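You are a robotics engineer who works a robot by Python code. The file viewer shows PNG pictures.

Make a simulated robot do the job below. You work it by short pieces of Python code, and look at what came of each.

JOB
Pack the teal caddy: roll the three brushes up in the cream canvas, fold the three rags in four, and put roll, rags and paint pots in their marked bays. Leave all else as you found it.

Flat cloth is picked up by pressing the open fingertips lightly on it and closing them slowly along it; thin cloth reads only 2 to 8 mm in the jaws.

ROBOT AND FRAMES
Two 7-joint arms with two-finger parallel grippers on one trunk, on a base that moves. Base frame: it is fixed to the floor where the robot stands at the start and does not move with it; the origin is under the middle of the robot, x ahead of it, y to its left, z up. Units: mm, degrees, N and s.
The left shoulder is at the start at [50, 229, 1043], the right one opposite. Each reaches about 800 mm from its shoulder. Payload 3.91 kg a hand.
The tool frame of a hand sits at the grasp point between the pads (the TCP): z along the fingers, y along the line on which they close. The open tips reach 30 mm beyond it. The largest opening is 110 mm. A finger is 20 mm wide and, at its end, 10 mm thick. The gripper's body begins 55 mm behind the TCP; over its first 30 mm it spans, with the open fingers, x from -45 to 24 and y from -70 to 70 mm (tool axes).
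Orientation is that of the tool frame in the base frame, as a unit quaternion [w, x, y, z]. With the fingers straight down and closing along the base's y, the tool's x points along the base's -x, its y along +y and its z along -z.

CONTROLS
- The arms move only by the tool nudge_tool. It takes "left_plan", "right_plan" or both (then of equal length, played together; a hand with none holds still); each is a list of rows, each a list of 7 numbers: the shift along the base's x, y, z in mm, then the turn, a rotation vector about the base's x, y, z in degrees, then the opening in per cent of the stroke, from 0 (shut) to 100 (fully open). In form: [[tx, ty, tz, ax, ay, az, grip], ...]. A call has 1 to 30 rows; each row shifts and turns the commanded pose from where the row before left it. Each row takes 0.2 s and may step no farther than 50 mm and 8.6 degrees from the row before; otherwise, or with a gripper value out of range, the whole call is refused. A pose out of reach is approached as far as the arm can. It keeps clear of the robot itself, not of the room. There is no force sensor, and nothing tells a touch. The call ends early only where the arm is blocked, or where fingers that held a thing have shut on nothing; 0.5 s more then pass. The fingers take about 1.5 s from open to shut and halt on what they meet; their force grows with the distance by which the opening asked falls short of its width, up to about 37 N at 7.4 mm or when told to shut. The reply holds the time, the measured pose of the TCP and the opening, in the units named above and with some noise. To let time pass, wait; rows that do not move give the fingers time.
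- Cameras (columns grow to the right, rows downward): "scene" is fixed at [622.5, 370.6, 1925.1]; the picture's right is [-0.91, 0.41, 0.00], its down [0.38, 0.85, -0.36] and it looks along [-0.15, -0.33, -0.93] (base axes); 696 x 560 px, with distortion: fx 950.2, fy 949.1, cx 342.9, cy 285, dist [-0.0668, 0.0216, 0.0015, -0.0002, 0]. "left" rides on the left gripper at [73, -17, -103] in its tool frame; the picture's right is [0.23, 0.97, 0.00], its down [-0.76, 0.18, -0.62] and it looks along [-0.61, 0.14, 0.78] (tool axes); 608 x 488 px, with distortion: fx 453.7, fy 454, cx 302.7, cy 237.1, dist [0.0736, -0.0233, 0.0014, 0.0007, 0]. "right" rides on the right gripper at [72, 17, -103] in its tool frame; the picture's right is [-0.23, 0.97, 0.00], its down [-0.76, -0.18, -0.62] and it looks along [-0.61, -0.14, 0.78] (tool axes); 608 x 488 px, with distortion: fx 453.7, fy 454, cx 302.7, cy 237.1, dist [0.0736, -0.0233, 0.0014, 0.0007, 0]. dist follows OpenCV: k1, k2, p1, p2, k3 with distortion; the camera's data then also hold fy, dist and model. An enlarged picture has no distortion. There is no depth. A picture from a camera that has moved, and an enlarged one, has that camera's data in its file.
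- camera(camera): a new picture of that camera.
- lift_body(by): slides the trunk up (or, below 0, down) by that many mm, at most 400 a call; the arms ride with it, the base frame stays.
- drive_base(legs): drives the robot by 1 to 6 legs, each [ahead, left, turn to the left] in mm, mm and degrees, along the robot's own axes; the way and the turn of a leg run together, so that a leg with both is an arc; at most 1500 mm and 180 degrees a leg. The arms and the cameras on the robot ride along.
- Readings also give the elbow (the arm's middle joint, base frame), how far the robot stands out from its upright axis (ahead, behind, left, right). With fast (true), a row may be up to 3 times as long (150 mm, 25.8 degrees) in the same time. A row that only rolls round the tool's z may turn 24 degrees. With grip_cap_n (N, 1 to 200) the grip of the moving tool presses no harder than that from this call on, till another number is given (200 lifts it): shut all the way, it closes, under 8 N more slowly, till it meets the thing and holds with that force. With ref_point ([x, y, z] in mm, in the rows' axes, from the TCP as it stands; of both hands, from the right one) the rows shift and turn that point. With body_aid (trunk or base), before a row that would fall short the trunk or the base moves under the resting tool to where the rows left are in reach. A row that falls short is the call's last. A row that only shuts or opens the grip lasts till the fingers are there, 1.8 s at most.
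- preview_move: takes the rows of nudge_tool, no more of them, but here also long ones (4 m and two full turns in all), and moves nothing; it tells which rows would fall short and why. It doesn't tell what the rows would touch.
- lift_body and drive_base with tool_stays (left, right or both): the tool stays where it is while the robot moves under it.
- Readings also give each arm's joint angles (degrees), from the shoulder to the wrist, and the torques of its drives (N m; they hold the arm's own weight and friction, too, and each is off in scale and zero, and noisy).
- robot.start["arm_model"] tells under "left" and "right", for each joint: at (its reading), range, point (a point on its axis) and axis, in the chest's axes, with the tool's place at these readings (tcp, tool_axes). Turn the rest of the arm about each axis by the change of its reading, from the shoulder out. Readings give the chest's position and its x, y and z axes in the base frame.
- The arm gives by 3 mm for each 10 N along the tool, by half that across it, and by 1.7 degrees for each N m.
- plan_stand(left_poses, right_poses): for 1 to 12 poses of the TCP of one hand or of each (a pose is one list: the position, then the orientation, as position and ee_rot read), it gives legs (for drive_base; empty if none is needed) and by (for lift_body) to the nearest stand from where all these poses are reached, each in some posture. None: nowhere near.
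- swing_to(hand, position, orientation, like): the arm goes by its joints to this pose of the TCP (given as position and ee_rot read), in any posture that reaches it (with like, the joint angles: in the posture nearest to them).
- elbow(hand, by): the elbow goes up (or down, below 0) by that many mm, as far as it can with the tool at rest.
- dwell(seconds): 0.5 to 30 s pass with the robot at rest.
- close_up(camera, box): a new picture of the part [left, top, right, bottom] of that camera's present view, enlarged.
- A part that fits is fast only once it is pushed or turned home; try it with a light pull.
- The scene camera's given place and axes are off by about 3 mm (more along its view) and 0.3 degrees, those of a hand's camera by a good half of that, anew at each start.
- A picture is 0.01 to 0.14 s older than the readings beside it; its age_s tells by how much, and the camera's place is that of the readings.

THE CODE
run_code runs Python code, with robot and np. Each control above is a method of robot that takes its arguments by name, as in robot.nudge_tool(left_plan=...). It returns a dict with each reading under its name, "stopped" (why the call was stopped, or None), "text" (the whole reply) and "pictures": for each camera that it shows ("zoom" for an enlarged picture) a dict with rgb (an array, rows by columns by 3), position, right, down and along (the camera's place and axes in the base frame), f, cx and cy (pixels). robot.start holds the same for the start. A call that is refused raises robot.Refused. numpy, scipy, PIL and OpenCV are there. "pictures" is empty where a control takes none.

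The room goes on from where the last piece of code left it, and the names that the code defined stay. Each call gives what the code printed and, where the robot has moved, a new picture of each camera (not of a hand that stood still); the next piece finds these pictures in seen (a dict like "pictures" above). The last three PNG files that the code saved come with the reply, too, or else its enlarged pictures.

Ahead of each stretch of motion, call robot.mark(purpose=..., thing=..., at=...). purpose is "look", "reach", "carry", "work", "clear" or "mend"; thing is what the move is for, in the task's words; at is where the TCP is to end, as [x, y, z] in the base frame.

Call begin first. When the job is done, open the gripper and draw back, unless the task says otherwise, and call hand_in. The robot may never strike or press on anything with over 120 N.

Request:
begin()

```text
The code runs in /workdir/runs/start0.
t: 0.0
left_position: [446.0, 156.0, 977.0]
left_ee_rot: [-0.002, 0.003, 1.0, 0.003]
left_finger_gap: 110.2
left_joint angles: [108.1, 38.9, -91.0, 100.1, 105.9, -98.1, 61.8]
left_joint torques: [13.94, -0.53, 4.7, -2.61, 0.05, 0.06, -0.06]
left_elbow: [291.0, 408.0, 1120.9]
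right_position: [352.8, -225.1, 1036.1]
right_ee_rot: [0.001, 0.0, 1.0, 0.0]
right_finger_gap: 110.2
right_joint angles: [135.9, 55.2, -107.6, 116.8, -58.1, 97.3, -120.3]
right_joint torques: [7.04, -4.12, 5.5, -2.87, -0.01, -0.02, 0.03]
right_elbow: [187.9, -473.0, 1176.9]
trunk travel left (down, up): [-263.0, 240.0]
robot x, y, heading: [-3.1, 1.0, -0.0]
stands out: [490.0, 300.0, 470.0, 540.0]
chest position: [-0.0, 0.1, 1042.9]
chest axes: [[1.0, 0.0, 0.0], [0.0, 1.0, 0.0], [0.0, 0.0, 1.0]]
at 0 s; pictures: scene, right, left
```

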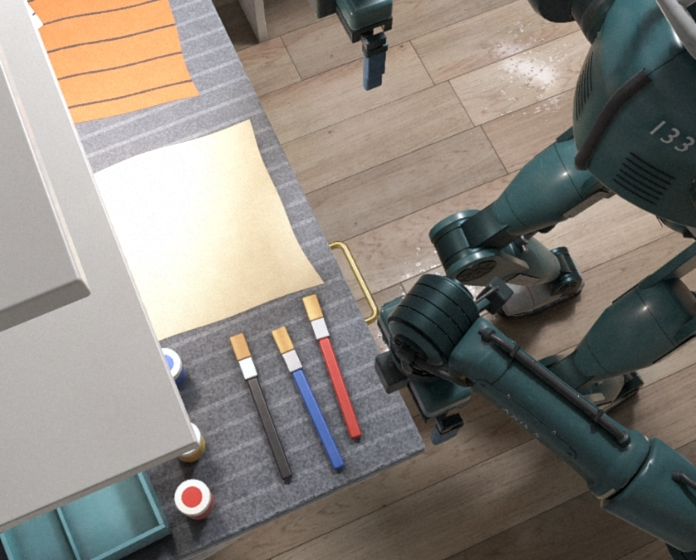

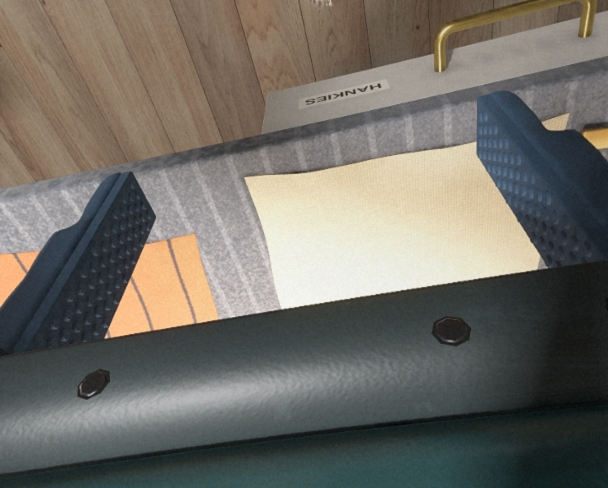

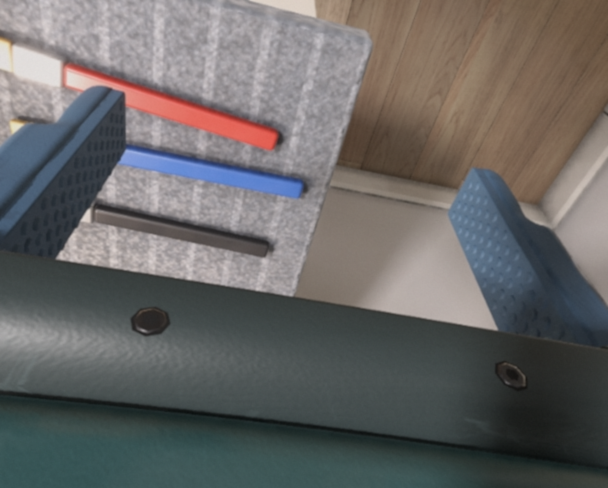

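```python
import json
print({k:(v if k not in('pictures','text') else '...') for k,v in robot.start.items()})
for k,p in robot.start['pictures'].items():
    print(k,{a:(b if a!='rgb' else b.shape) for a,b in p.items()})
from PIL import Image
r=robot.camera(camera='scene')
p=r['pictures']['scene']
Image.fromarray(p['rgb']).resize((1392,1120),Image.LANCZOS).save('s.png')
```

```text
{'stopped': None, 'text': '...', 't': 0.0, 'left_position': [446.0, 156.0, 977.0], 'left_ee_rot': [-0.002, 0.003, 1.0, 0.003], 'left_finger_gap': 110.2, 'left_joint angles': [108.1, 38.9, -91.0, 100.1, 105.9, -98.1, 61.8], 'left_joint torques': [13.94, -0.53, 4.7, -2.61, 0.05, 0.06, -0.06], 'left_elbow': [291.0, 408.0, 1120.9], 'right_position': [352.8, -225.1, 1036.1], 'right_ee_rot': [0.001, 0.0, 1.0, 0.0], 'right_finger_gap': 110.2, 'right_joint angles': [135.9, 55.2, -107.6, 116.8, -58.1, 97.3, -120.3], 'right_joint torques': [7.04, -4.12, 5.5, -2.87, -0.01, -0.02, 0.03], 'right_elbow': [187.9, -473.0, 1176.9], 'trunk travel left (down, up)': [-263.0, 240.0], 'robot x, y, heading': [-3.1, 1.0, -0.0], 'stands out': [490.0, 300.0, 470.0, 540.0], 'chest position': [-0.0, 0.1, 1042.9], 'chest axes': [[1.0, 0.0, 0.0], [0.0, 1.0, 0.0], [0.0, 0.0, 1.0]], 'pictures': '...', 'arm_model': {'left': {'at': [108.09, 38.93, -90.95, 100.14, 105.87, -98.06, 61.81], 'range': [[-66.0, 170.0], [-23.0, 147.0], [-147.0, 147.0], [2.0, 144.0], [-164.0, 164.0], [-115.0, 115.0], [-172.0, 172.0]], 'point': [[50.0, 164.6, 0.0], [50.0, 229.0, 0.0], [118.8, 287.4, 22.5], [291.3, 408.3, 78.5], [352.4, 333.8, 96.7], [446.8, 155.0, 124.0], [446.6, 155.3, 69.0]], 'axis': [[0.0, -1.0, 0.0], [-0.3105, 0.0, 0.9506], [-0.7394, -0.6284, -0.2415], [0.3005, 0.0129, -0.9537], [-0.4628, 0.8763, -0.134], [-0.8843, -0.4668, 0.0016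], [0.0043, -0.0047, 1.0]], 'slides': [False, False, False, False, False, False, False], 'tcp': [446.0, 155.9, -65.9], 'tool_axes': [[-1.0, 0.0063, 0.0044], [0.0064, 1.0, 0.0047], [-0.0043, 0.0047, -1.0]]}, 'right': {'at': [135.91, 55.16, -107.62, 116.85, -58.13, 97.31, -120.33], 'range': [[-66.0, 170.0], [-23.0, 147.0], [-147.0, 147.0], [2.0, 144.0], [-164.0, 164.0], [-115.0, 115.0], [-172.0, 172.0]], 'point': [[50.0, -164.6, 0.0], [50.0, -229.0, 0.0], [87.0, -305.3, 38.2], [188.4, -472.6, 134.2], [250.4, -400.1, 157.0], [352.5, -225.4, 183.1], [352.5, -225.3, 128.1]], 'axis': [[0.0, -1.0, 0.0], [0.7182, 0.0, -0.6958], [0.3975, -0.8208, 0.4103], [-0.5117, 0.1729, 0.8416], [0.5001, 0.8564, 0.1281], [-0.8635, 0.5044, -0.0012], [0.0015, 0.0002, -1.0]], 'slides': [False, False, False, False, False, False, False], 'tcp': [352.7, -225.3, -6.9], 'tool_axes': [[-1.0, -0.0006, -0.0015], [-0.0006, 1.0, 0.0002], [0.0015, 0.0002, -1.0]]}}}
scene {'position': array([ 622.5,  370.6, 1925.1]), 'right': array([-0.9141,  0.4055,  0.    ]), 'down': array([ 0.3786,  0.8534, -0.3583]), 'along': array([-0.1453, -0.3275, -0.9336]), 'f': 950.2, 'cx': 342.9, 'cy': 285.0, 'fy': 949.1, 'dist': array([-0.0668,  0.0216,  0.0015, -0.0002,  0.    ]), 'model': 'radial', 'age_s': 0.097, 'rgb': (560, 696, 3)}
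right {'position': array([ 279.4, -208. , 1140. ]), 'right': array([0.2264, 0.974 , 0.0016]), 'down': array([ 0.7601, -0.1778,  0.625 ]), 'along': array([ 0.609 , -0.1403, -0.7806]), 'f': 453.7, 'cx': 302.7, 'cy': 237.1, 'fy': 454.0, 'dist': array([ 0.0736, -0.0233,  0.0014,  0.0007,  0.    ]), 'model': 'radial', 'age_s': 0.08, 'rgb': (488, 608, 3)}
left {'position': array([ 373.4,  138.6, 1080.7]), 'right': array([-0.221 ,  0.9753,  0.0064]), 'down': array([0.7645, 0.1692, 0.622 ]), 'along': array([ 0.6056,  0.1423, -0.7829]), 'f': 453.7, 'cx': 302.7, 'cy': 237.1, 'fy': 454.0, 'dist': array([ 0.0736, -0.0233,  0.0014,  0.0007,  0.    ]), 'model': 'radial', 'age_s': 0.082, 'rgb': (488, 608, 3)}
at 0 s; pictures: s.png
```

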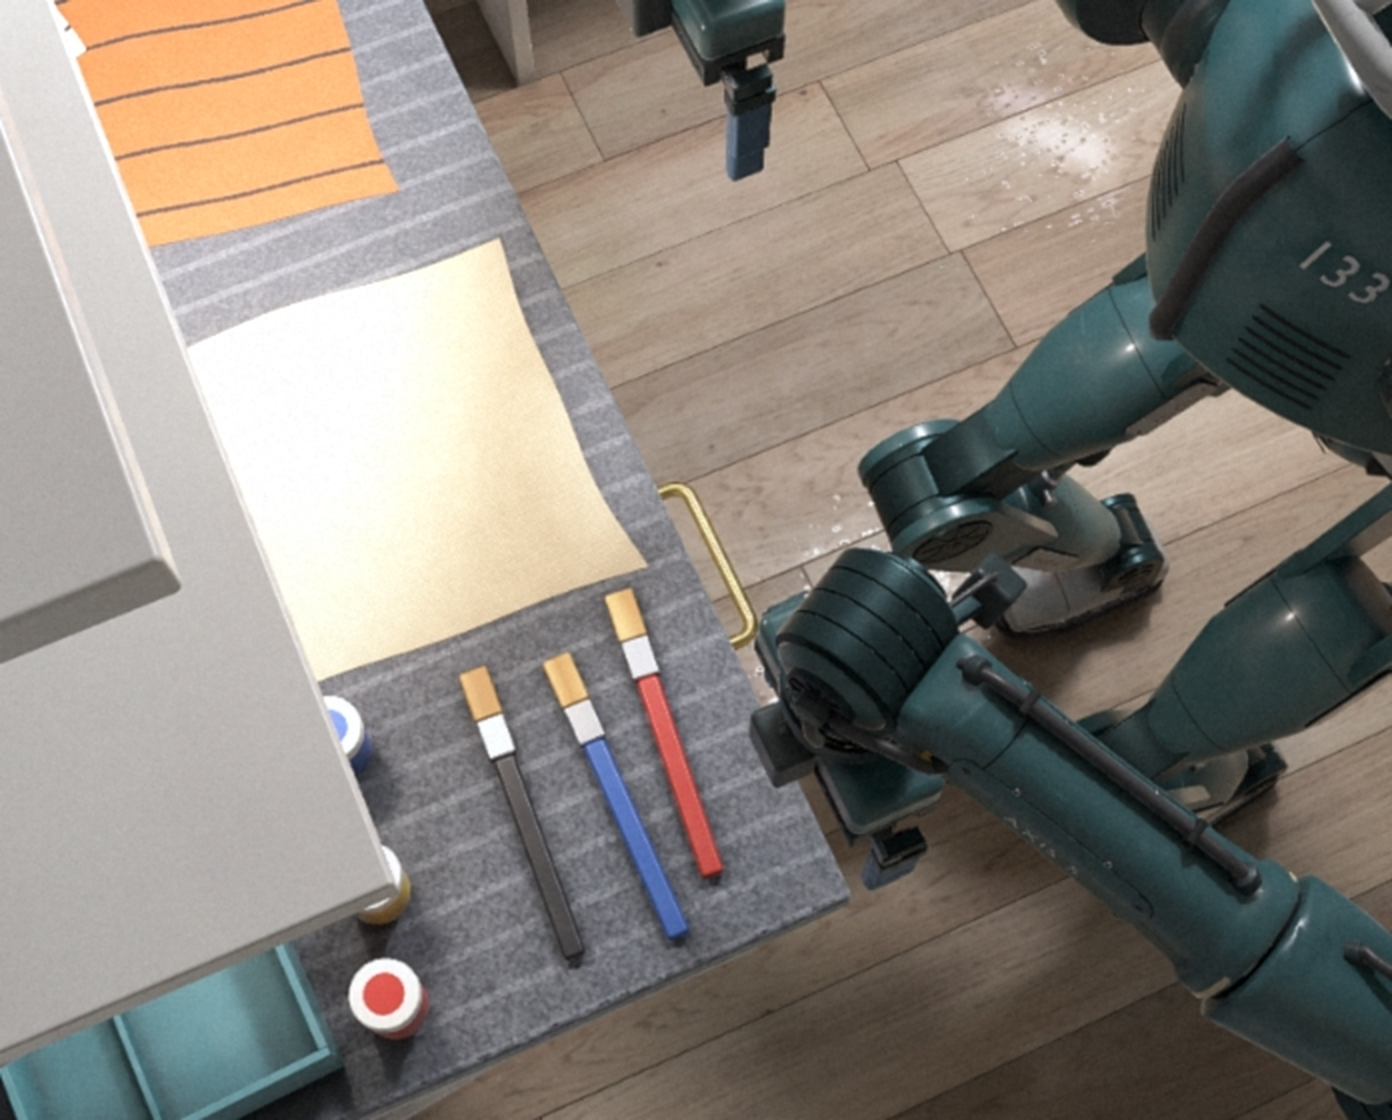

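```python
import cv2
from PIL import Image, ImageDraw
from scipy.spatial.transform import Rotation as Rot
def ray(p,u,v):
    if p.get('dist') is not None and 'dist' in p:
        K=np.array([[p['f'],0,p['cx']],[0,p.get('fy',p['f']),p['cy']],[0,0,1]])
        x,y=cv2.undistortPoints(np.array([[[u,v]]],float),K,np.array(p['dist'],float))[0,0]
    else:
        x=(u-p['cx'])/p['f'];y=(v-p['cy'])/p.get('fy',p['f'])
    d=x*np.array(p['right'])+y*np.array(p['down'])+np.array(p['along'])
    return np.array(p['position'],float),d/np.linalg.norm(d)
def onz(p,u,v,z):
    o,d=ray(p,u,v);return o+d*(z-o[2])/d[2]
def tri(*obs):
    A=np.zeros((3,3));b=np.zeros(3);L=[]
    for p,u,v in obs:
        o,d=ray(p,u,v);M=np.eye(3)-np.outer(d,d);A+=M;b+=M@o;L.append((o,M))
    X=np.linalg.solve(A,b)
    return X.round(1),[round(float(np.linalg.norm(M@(X-o))),1) for o,M in L]
def proj(p,X):
    X=np.atleast_2d(np.array(X,float))-np.array(p['position'])
    c=np.stack([X@np.array(p['right']),X@np.array(p['down']),X@np.array(p['along'])],1)
    K=np.array([[p['f'],0,p['cx']],[0,p.get('fy',p['f']),p['cy']],[0,0,1]])
    dist=np.array(p['dist'],float) if p.get('dist') is not None else np.zeros(5)
    uv=cv2.projectPoints(c,np.zeros(3),np.zeros(3),K,dist)[0][:,0]
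    return uv
def ortho(p,z,x0,x1,y0,y1,s=2,name=None,grid=50):
    # top view: image up=+x, image left=+y
    xs=np.arange(x1,x0,-1/s);ys=np.arange(y1,y0,-1/s)
    YY,XX=np.meshgrid(ys,xs)
    P=np.stack([XX,YY,np.full_like(XX,z)],-1).reshape(-1,3)-np.array(p['position'])
    c=np.stack([P@np.array(p['right']),P@np.array(p['down']),P@np.array(p['along'])],1)
    x=c[:,0]/c[:,2];y=c[:,1]/c[:,2];r2=x*x+y*y
    k=p['dist'] if p.get('dist') is not None else np.zeros(5)
    f=1+k[0]*r2+k[1]*r2*r2
    xd=x*f+2*k[2]*x*y+k[3]*(r2+2*x*x);yd=y*f+k[2]*(r2+2*y*y)+2*k[3]*x*y
    u=xd*p['f']+p['cx'];v=yd*p.get('fy',p['f'])+p['cy']
    bad=(c[:,2]<=1)|(r2>1.2);u[bad]=-10;v[bad]=-10
    im=cv2.remap(p['rgb'],u.reshape(XX.shape).astype('f4'),v.reshape(XX.shape).astype('f4'),cv2.INTER_CUBIC)
    I=Image.fromarray(im)
    if grid:
        d=ImageDraw.Draw(I,'RGBA')
        for gx in np.arange(np.ceil(x0/grid)*grid,x1,grid):
            d.line([(0,(x1-gx)*s),(I.width,(x1-gx)*s)],fill=(0,255,0,90));d.text((2,(x1-gx)*s),str(int(gx)),fill=(255,0,0))
        for gy in np.arange(np.ceil(y0/grid)*grid,y1,grid):
            d.line([((y1-gy)*s,0),((y1-gy)*s,I.height)],fill=(0,255,0,90));d.text(((y1-gy)*s+2,2),str(int(gy)),fill=(255,0,0))
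    if name:I.save(name)
    return I
S0,R0,L0=[robot.start['pictures'][k] for k in('scene','right','left')]
print('canvas corner',tri((S0,250,119.5),(R0,246,177)))
print('canvas corner2',tri((S0,324,284),(R0,569,114)))
print('rag corner',tri((S0,199,95),(R0,196,234)))
print('red end',tri((S0,355.5,436),(L0,277,138)))
print('blue end',tri((S0,339,467),(L0,303,187)))
print('table corner',tri((S0,424,449),(L0,371,36)))
```

```text
canvas corner (array([ 466.1, -298.9,  801.4]), [2.7, 2.7])
canvas corner2 (array([471. , -38.1, 797.8]), [3.4, 3.4])
rag corner (array([ 515.4, -363.7,  801.6]), [2.4, 2.4])
red end (array([512.5, 156.2, 795.7]), [2.2, 2.2])
blue end (array([546. , 182.3, 796.7]), [2.5, 2.5])
table corner (array([441.3, 201.7, 775.3]), [1.8, 1.8])
at 0 s; pictures: none, as the robot has not moved
```

```python
ortho(S0,790,350,1000,-600,300,s=1.5,name='a.png')
ortho(R0,790,350,800,-600,100,s=1.5,name='b.png')
ortho(L0,790,350,800,-100,500,s=1.5,name='c.png')
```

```text
at 0 s; pictures: a.png, b.png, c.png
```

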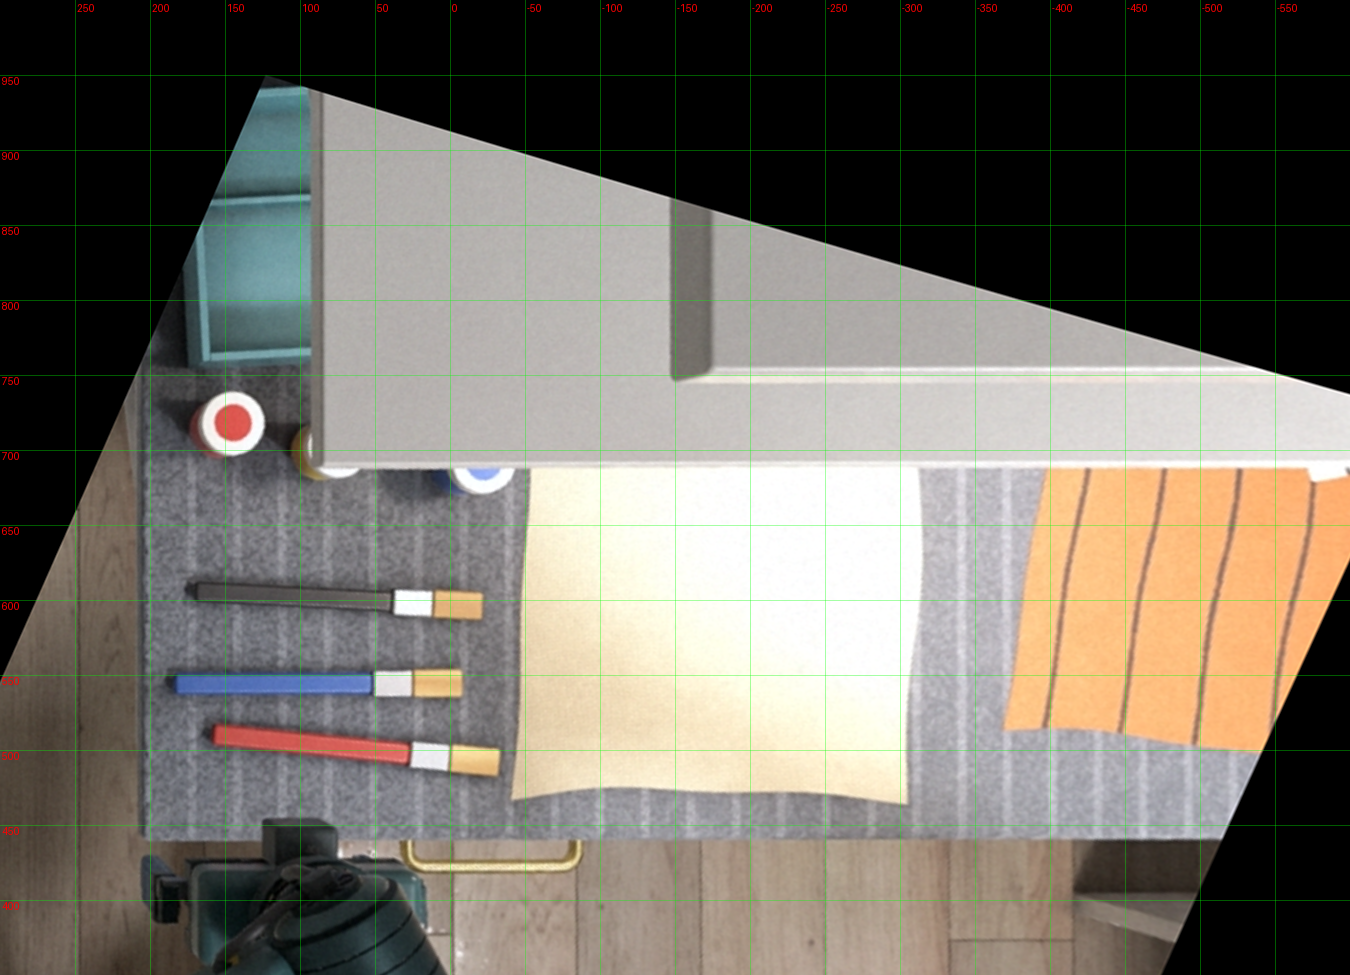

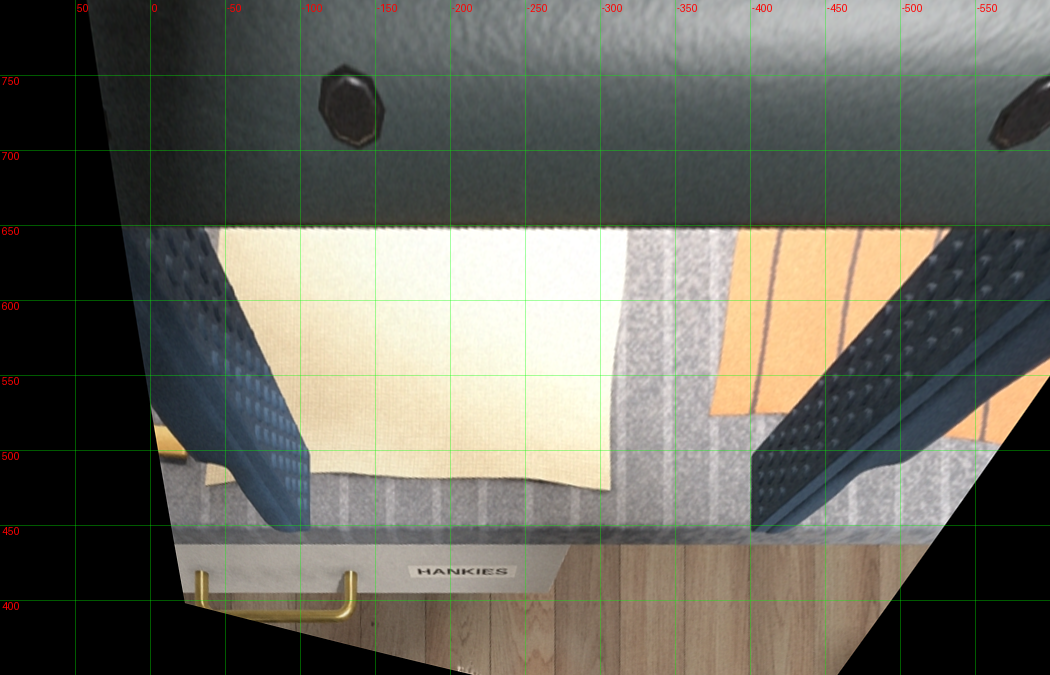

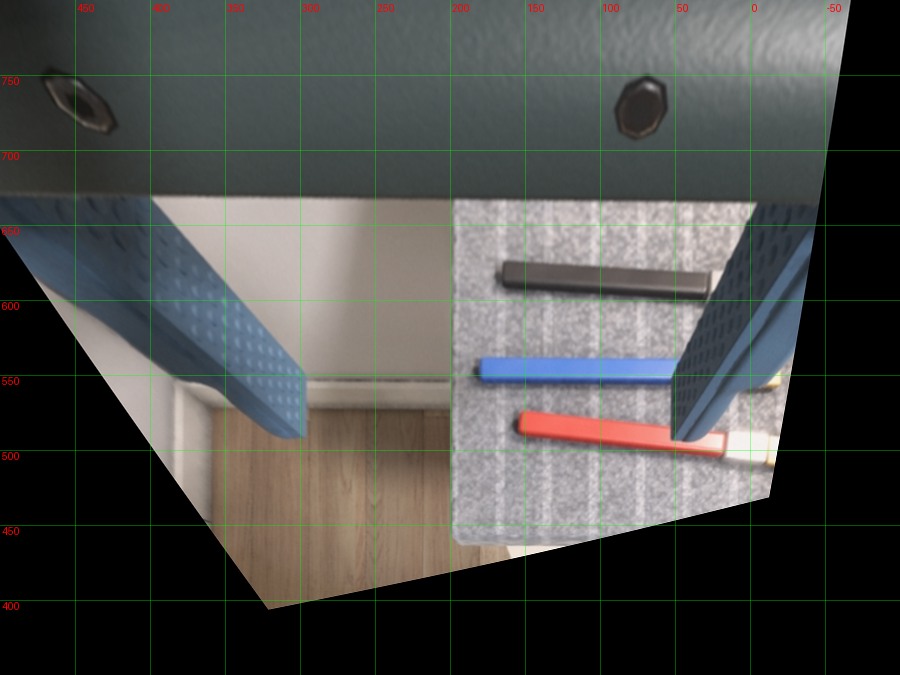

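```python
from scipy.spatial.transform import Slerp
def q2R(q): return Rot.from_quat([q[1],q[2],q[3],q[0]])
def R2q(R):
    q=R.as_quat();return [float(q[3]),float(q[0]),float(q[1]),float(q[2])]
RD=q2R([0,0,1,0])
def ori(yaw=0,tilt=0,roll=0,spin=0):
    # spin about fingers first, tilt forward(+), roll about base x (+ fingers point to +y), then yaw about z
    return Rot.from_euler('z',yaw,degrees=True)*Rot.from_euler('x',roll,degrees=True)*Rot.from_euler('y',-tilt,degrees=True)*Rot.from_euler('z',spin,degrees=True)*RD
last=robot.start
CMD={h:[np.array(last[h+'_position'],float),q2R(last[h+'_ee_rot']),100.] for h in('left','right')}
def sync(h=None):
    for k in ([h] if h else ['left','right']):
        CMD[k][0]=np.array(last[k+'_position'],float);CMD[k][1]=q2R(last[k+'_ee_rot'])
def brief(r):
    s='t %.1f stopped %s'%(r.get('t',-1),r.get('stopped'))
    for h in('left','right'):
        if h+'_position' in r:
            e=(CMD[h][1].inv()*q2R(r[h+'_ee_rot'])).magnitude()*57.3
            s+='\n %s %s (cmd %s, ang err %.1f) gap %s J %s elbow %s'%(h,r[h+'_position'],CMD[h][0].round(1).tolist(),e,r[h+'_finger_gap'],[round(a) for a in r[h+'_joint angles']],r[h+'_elbow'])
    s+='\n base %s chest %s'%(r.get('robot x, y, heading'),r.get('chest position'))
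    print(s)
def W(p=None,R=None,g=None,n=None,v=45,w=8.0): return dict(p=p,R=R,g=g,n=n,v=v,w=w)
def build(wl,wr):
    # lists of waypoints (same length if both); returns absolute samples
    cur={h:[CMD[h][0].copy(),CMD[h][1],CMD[h][2]] for h in CMD}
    out={'left':[],'right':[]}
    N=max(len(wl or []),len(wr or []))
    for i in range(N):
        tg={};n=1
        for h,ws in(('left',wl),('right',wr)):
            if not ws: continue
            w=ws[i] if i<len(ws) and ws[i] is not None else W()
            p=cur[h][0] if w['p'] is None else np.array(w['p'],float)
            R=cur[h][1] if w['R'] is None else w['R']
            g=cur[h][2] if w['g'] is None else w['g']
            k=max(np.linalg.norm(p-cur[h][0])/w['v'],(R*cur[h][1].inv()).magnitude()*57.2958/w['w'])
            n=max(n,int(np.ceil(k-1e-6)),w['n'] or 1);tg[h]=(p,R,g)
        for h,(p,R,g) in tg.items():
            p0,R0_,g0=cur[h];rv=(R*R0_.inv()).as_rotvec()
            for j in range(1,n+1):
                s=j/n
                out[h].append((p0+(p-p0)*s,Rot.from_rotvec(rv*s)*R0_,g0+(g-g0)*s))
            cur[h]=[p,R,g]
    return out
def rows_of(h,samples):
    p,R=CMD[h][0],CMD[h][1];rows=[]
    for q,S,g in samples:
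        rows.append([float(a) for a in np.r_[q-p,np.degrees((S*R.inv()).as_rotvec()),np.clip(g,0,100)]]);p,R=q,S
    return rows
def play(out,quiet=False,**kw):
    global last
    n=max(len(out.get('left',[])),len(out.get('right',[])))
    for i in range(0,n,30):
        a={h+'_plan':rows_of(h,out[h][i:i+30]) for h in out if out[h]}
        last=robot.nudge_tool(**a,**kw)
        for h in out:
            if out[h]:
                s=out[h][i:i+30][-1];CMD[h]=[s[0].copy(),s[1],s[2]]
        if last['stopped']:
            print('STOPPED',last['text']);sync();return last
    if not quiet: brief(last)
    return last
def go(left=None,right=None,**kw): return play(build(left,right),**kw)
def pv(left=None,right=None):
    out=left if isinstance(left,dict) else build(left,right)
    n=max(len(out.get('left',[])),len(out.get('right',[])))
    st=int(np.ceil(n/30))
    a={h+'_plan':rows_of(h,out[h][::-1][::st][::-1]) for h in out if out[h]}
    r=robot.preview_move(**a);print(n,'rows;',r['text']);return r
def save(p,name,s=2):
    Image.fromarray(p['rgb']).resize((int(p['rgb'].shape[1]*s),int(p['rgb'].shape[0]*s)),Image.LANCZOS).save(name)
wl=[W([430,140,1080],ori(-15,30))];wr=[W([370,-330,1120],ori(-20,25))]
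r=pv(wl,wr)
```

```text
5 rows; every row is in reach
at 0 s; pictures: scene
```

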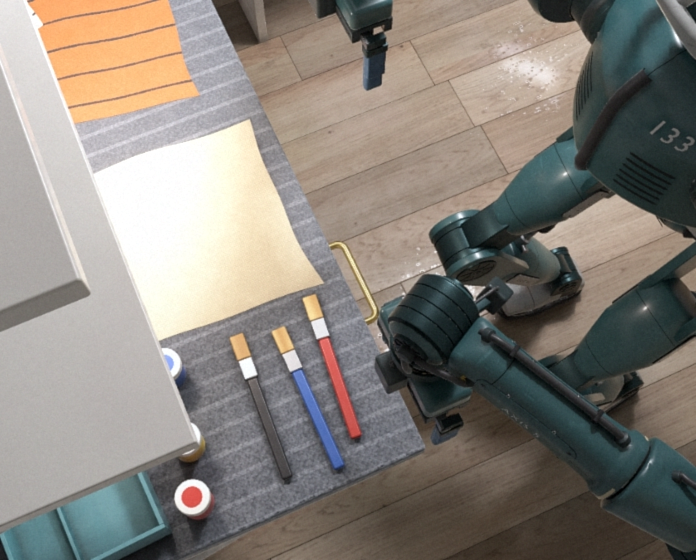

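```python
robot.mark(purpose='look',thing='teal caddy and rags under the shelf',at=[430,140,1080])
r=go(wl,wr)
A=r['pictures'];print(A.keys())
L1=robot.camera(camera='left')['pictures']['left'];R1=robot.camera(camera='right')['pictures']['right']
save(L1,'l.png');save(R1,'r.png')
```

```text
t 1.5 stopped None
 left [429.7, 140.5, 1080.8] (cmd [430.0, 140.0, 1080.0], ang err 0.3) gap 110.2 J [118, 46, -82, 116, 95, -90, 57] elbow [251.0, 438.0, 1153.0]
 right [369.1, -330.7, 1120.5] (cmd [370.0, -330.0, 1120.0], ang err 0.3) gap 110.2 J [149, 68, -105, 116, -77, 106, -115] elbow [124.0, -509.9, 1154.0]
 base [-3.1, 1.0, -0.0] chest [0.1, 0.3, 1042.9]
dict_keys([])
at 2 s; pictures: scene, right, left, l.png, r.png
```

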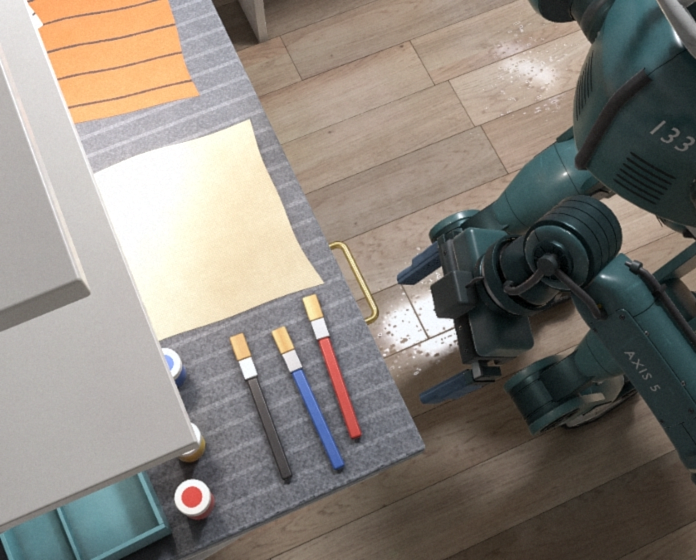

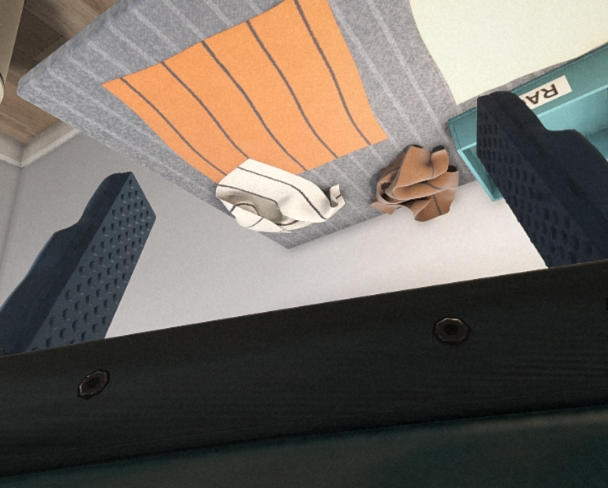

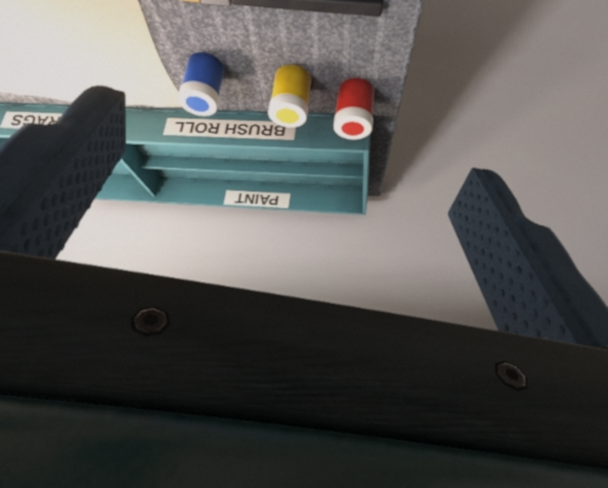

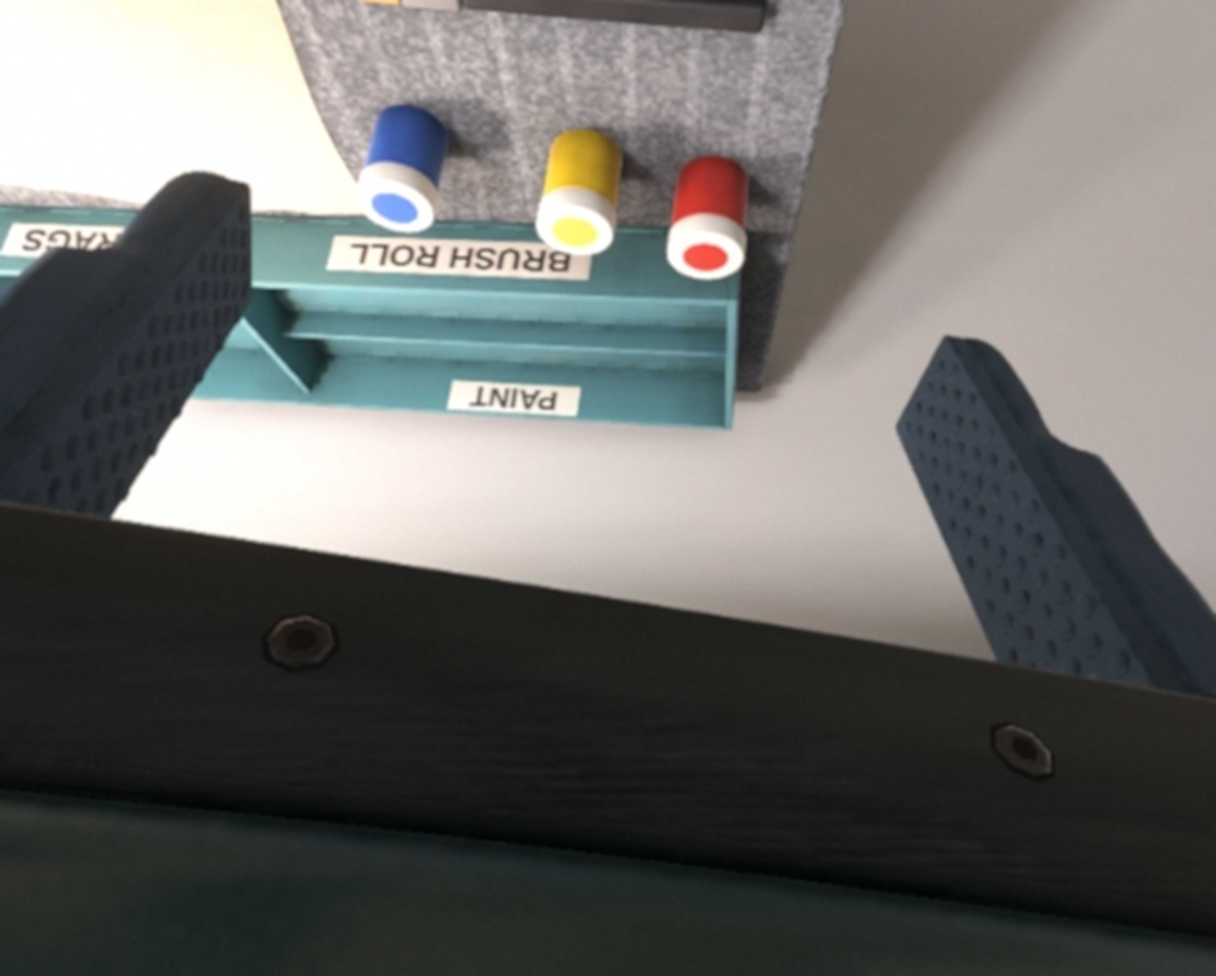

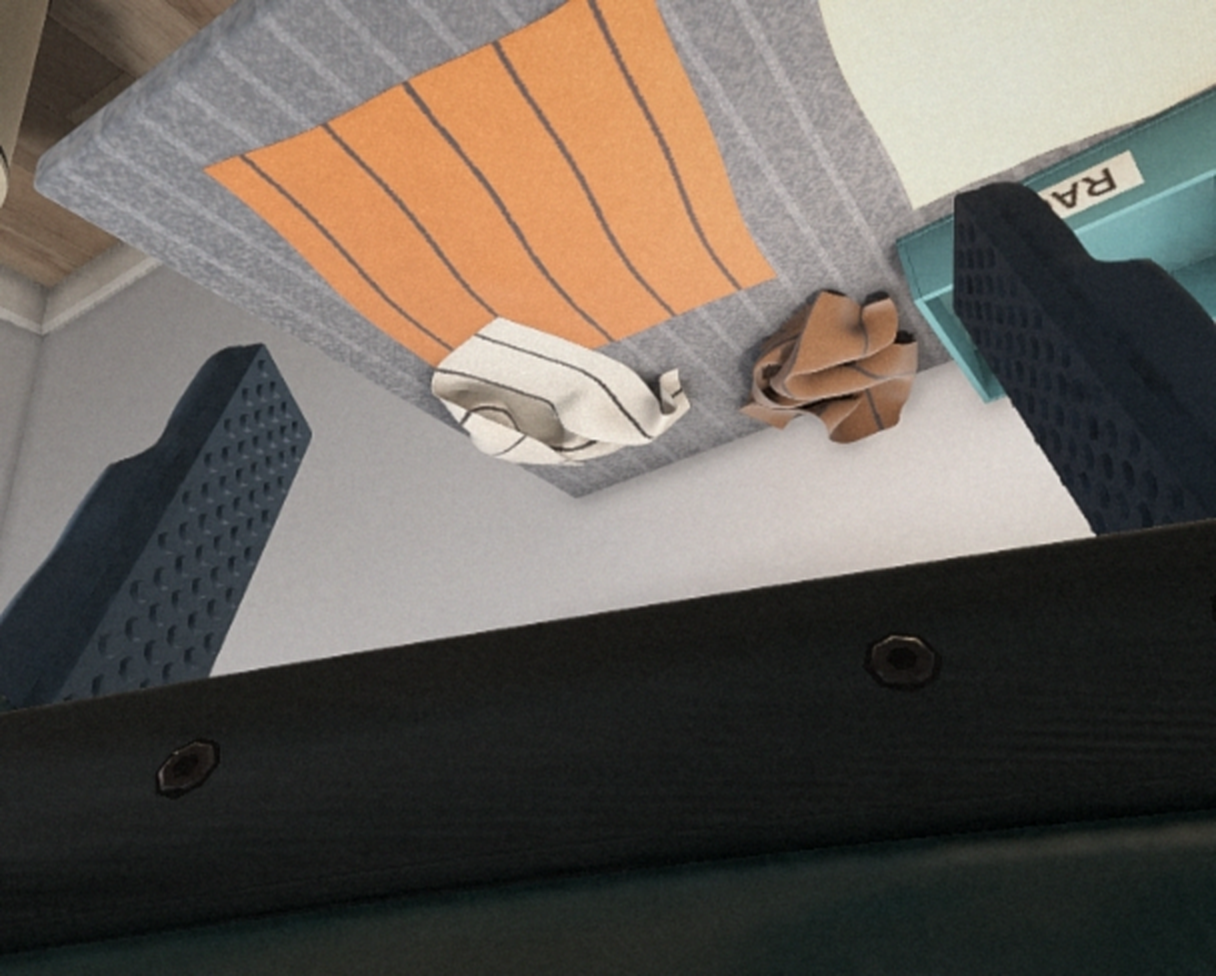

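```python
ortho(R1,793,400,1000,-800,-50,s=1.7,name='a.png')
ortho(L1,793,500,1050,-300,300,s=2,name='b.png')
print('red lid',tri((S0,191.5,496.5),(L1,352.5,128.5)))
print('caddy fl top',tri((S0,166,527),(L1,368,151)))
print('caddy fl bot',tri((S0,171,534),(L1,371,114)))
print('canvas/ rag',tri((S0,199,95),(R0,196,234)))
for nm,uv in dict(FLtop=(368,151),BLtop=(366,214),divB=(153,195),divF=(125,143),divL=(363,178)).items():
    print(nm,[onz(L1,*uv,z).round(0).tolist() for z in(835,845,855)])
for nm,uv in dict(FRtop=(458,150),BRtop=(492,201)).items():
    print(nm,[onz(R1,*uv,z).round(0).tolist() for z in(835,845,855)])
print('FR bot',onz(R1,448,121,793))
z=robot.close_up(camera='left',box=[0,30,420,240])['pictures']['zoom']
Image.fromarray(z['rgb']).rotate(180).save('c.png');print(z['rgb'].shape)
```

```text
red lid (array([714.3, 151.8, 845.3]), [4.1, 4.1])
caddy fl top (array([752.6, 171.4, 846.4]), [4.9, 4.9])
caddy fl bot (array([756.5, 171.8, 793.3]), [4.8, 4.8])
canvas/ rag (array([ 515.4, -363.7,  801.6]), [2.4, 2.4])
FLtop [[772.0, 167.0, 835.0], [757.0, 167.0, 845.0], [742.0, 166.0, 855.0]]
BLtop [[943.0, 176.0, 835.0], [922.0, 175.0, 845.0], [901.0, 174.0, 855.0]]
divB [[931.0, -155.0, 835.0], [911.0, -145.0, 845.0], [890.0, -135.0, 855.0]]
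divF [[788.0, -136.0, 835.0], [772.0, -127.0, 845.0], [756.0, -117.0, 855.0]]
divL [[835.0, 165.0, 835.0], [818.0, 165.0, 845.0], [801.0, 164.0, 855.0]]
FRtop [[805.0, -330.0, 835.0], [789.0, -328.0, 845.0], [774.0, -327.0, 855.0]]
BRtop [[978.0, -322.0, 835.0], [958.0, -321.0, 845.0], [938.0, -319.0, 855.0]]
FR bot [ 794.89561862 -329.78792506  793.        ]
(486, 608, 3)
at 2 s; pictures: a.png, b.png, c.png
```

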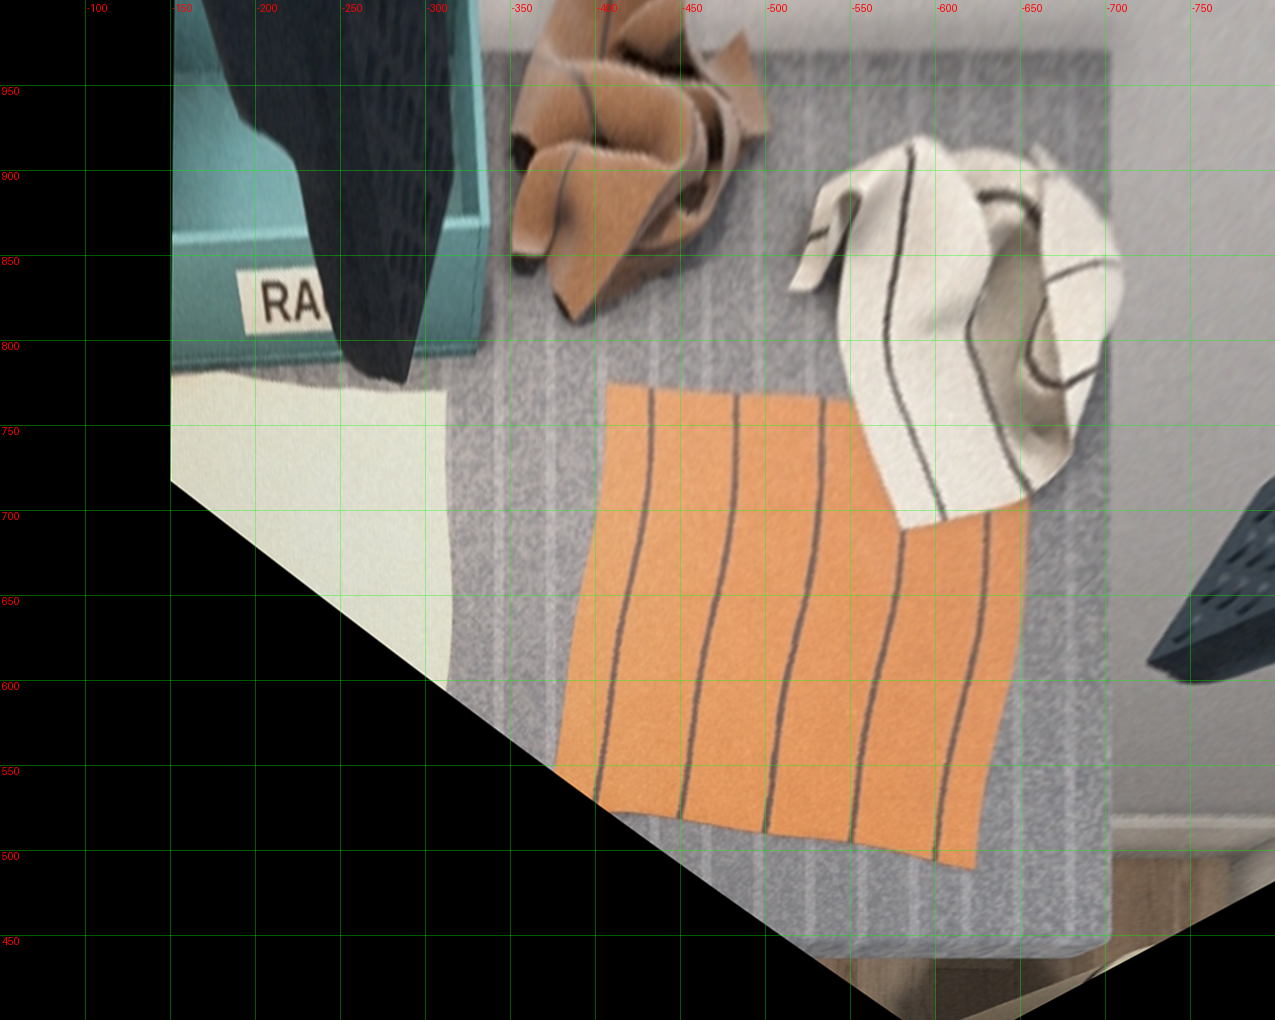

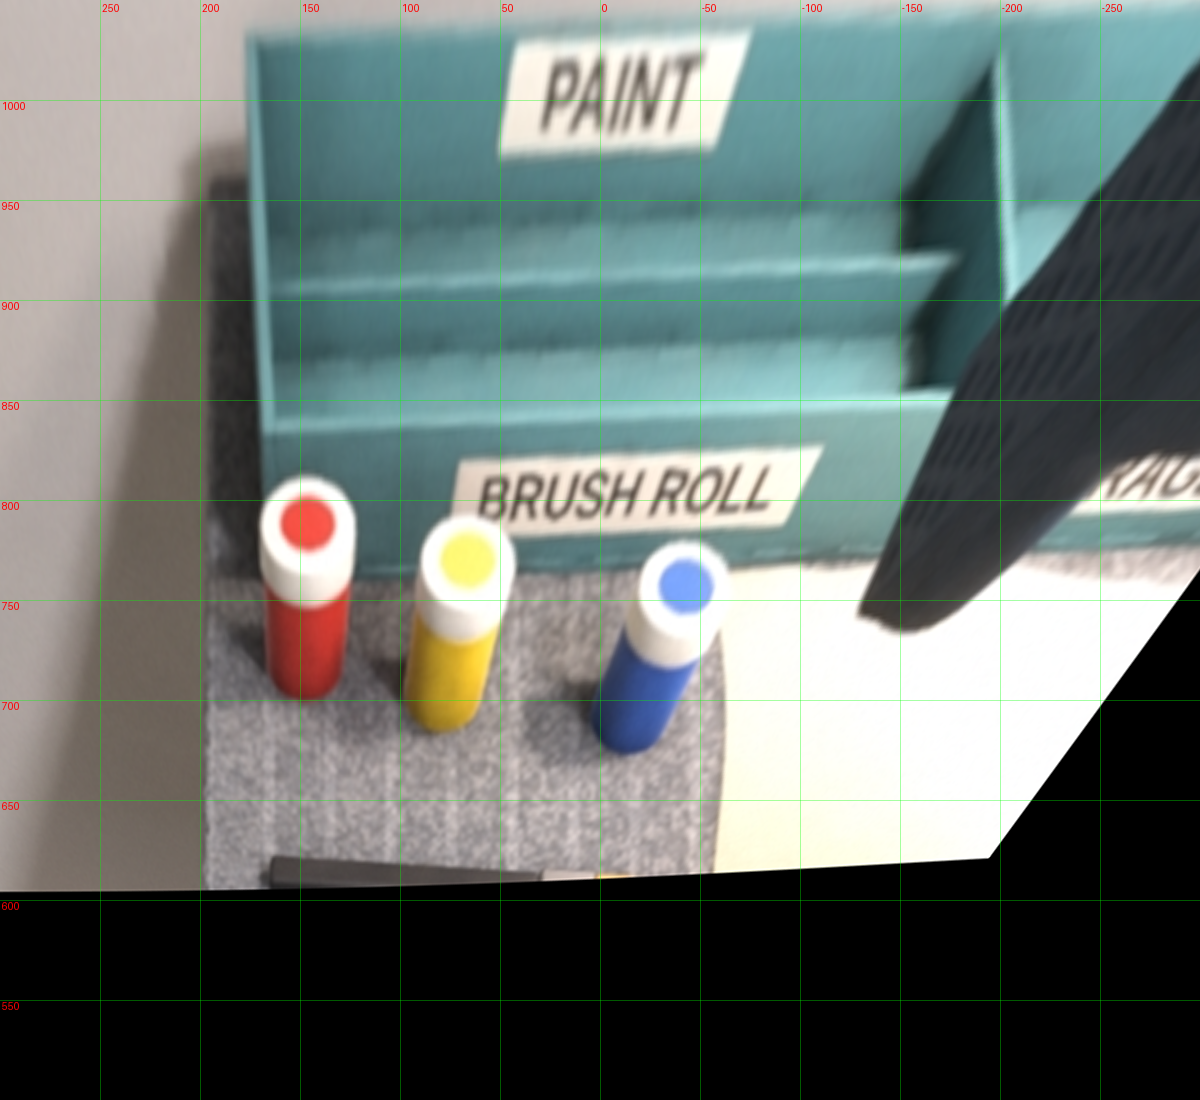

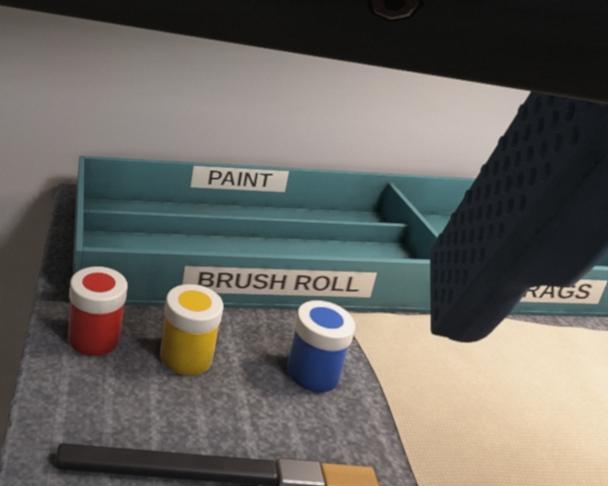

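```python
import time
AM=robot.start['arm_model']
def fk(h,q,chest=None):
    m=AM[h];R=np.eye(3);t=np.zeros(3);pts=[];axs=[]
    for i in range(7):
        a=np.array(m['axis'][i]);a=a/np.linalg.norm(a);p=np.array(m['point'][i])
        pts.append(R@p+t);axs.append(R@a)
        Ri=Rot.from_rotvec(a*np.radians(q[i]-m['at'][i])).as_matrix()
        t=t+R@(p-Ri@p);R=R@Ri
    c=np.array(last['chest position'] if chest is None else chest,float)
    return R@np.array(m['tcp'])+t+c,Rot.from_matrix(R@np.array(m['tool_axes']).T),np.array(pts)+c,np.array(axs)
def ik(h,p,R,q0,chest=None,it=60,qref=None):
    q=np.array(q0,float);rg=np.array(AM[h]['range'])
    for _ in range(it):
        P,S,pts,axs=fk(h,q,chest)
        e=np.r_[np.array(p)-P,200*(R*S.inv()).as_rotvec()]
        if np.linalg.norm(e)<0.3:break
        J=np.vstack([np.cross(axs,P-pts).T,200*axs.T])
        w=np.clip(np.minimum(q-rg[:,0],rg[:,1]-q)/20,0.05,1)
        Jw=J*w
        dq=w*(Jw.T@np.linalg.solve(Jw@Jw.T+100*np.eye(6),e))
        dq*=min(1,0.3/np.abs(dq).max())
        q=np.clip(q+np.degrees(dq),rg[:,0]+2,rg[:,1]-2)
    return q,np.linalg.norm(e),pts
print(fk('right',last['right_joint angles'])[0],last['right_position'])
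for z in(400,500,600):print('knee',z,onz(S0,432,232,z).round(),onz(S0,505,385,z).round())
print('handle',tri((S0,345,244),(R0,443,30)),tri((S0,376,317),(R0,590,0)))
for z in(900,1000,1100):print('chest',onz(S0,575,130,z).round())
print(robot.plan_stand(left_poses=[[890,60,850]+R2q(ori(0,20)),[715,150,830]+R2q(ori(0,20))])['text'])
print(robot.plan_stand(left_poses=[[890,60,850]+R2q(ori(0,0))])['text'])
z=robot.close_up(camera='scene',box=[200,280,400,500])['pictures']['zoom'];ZB=z
print({a:(b if a!='rgb' else b.shape) for a,b in z.items()})
save(z,'a.png',2)
ortho(z,805,460,640,-60,210,s=5,name='b.png',grid=20)
```

```text
[ 369.10496965 -330.59601845 1120.43832937] [369.1, -330.7, 1120.5]
knee 400 [ 201. -192.  400.] [212. 107. 400.]
knee 500 [ 229. -155.  500.] [239. 124. 500.]
knee 600 [ 257. -118.  600.] [266. 141. 600.]
handle (array([ 410.4, -111.3,  715.8]), [4.7, 4.7]) (array([416.2,   4.6, 716.8]), [4.4, 4.4])
chest [116. -61. 900.]
chest [ 165.  -19. 1000.]
chest [ 215.   23. 1100.]
legs: [[225.0, 0.0, 0.0], [0.0, 0.0, -30.0]]
by: -100.0
legs: [[225.0, 75.0, 0.0], [0.0, 0.0, -60.0]]
by: -100.0
{'position': array([ 622.5,  370.6, 1925.1]), 'right': array([-0.9141,  0.4055,  0.    ]), 'down': array([ 0.3786,  0.8534, -0.3583]), 'along': array([-0.1453, -0.3275, -0.9336]), 'f': 2414.9, 'cx': 457.4, 'cy': 12.8, 'age_s': 0.092, 'rgb': (562, 696, 3)}
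at 2 s; pictures: scene, a.png, b.png
```

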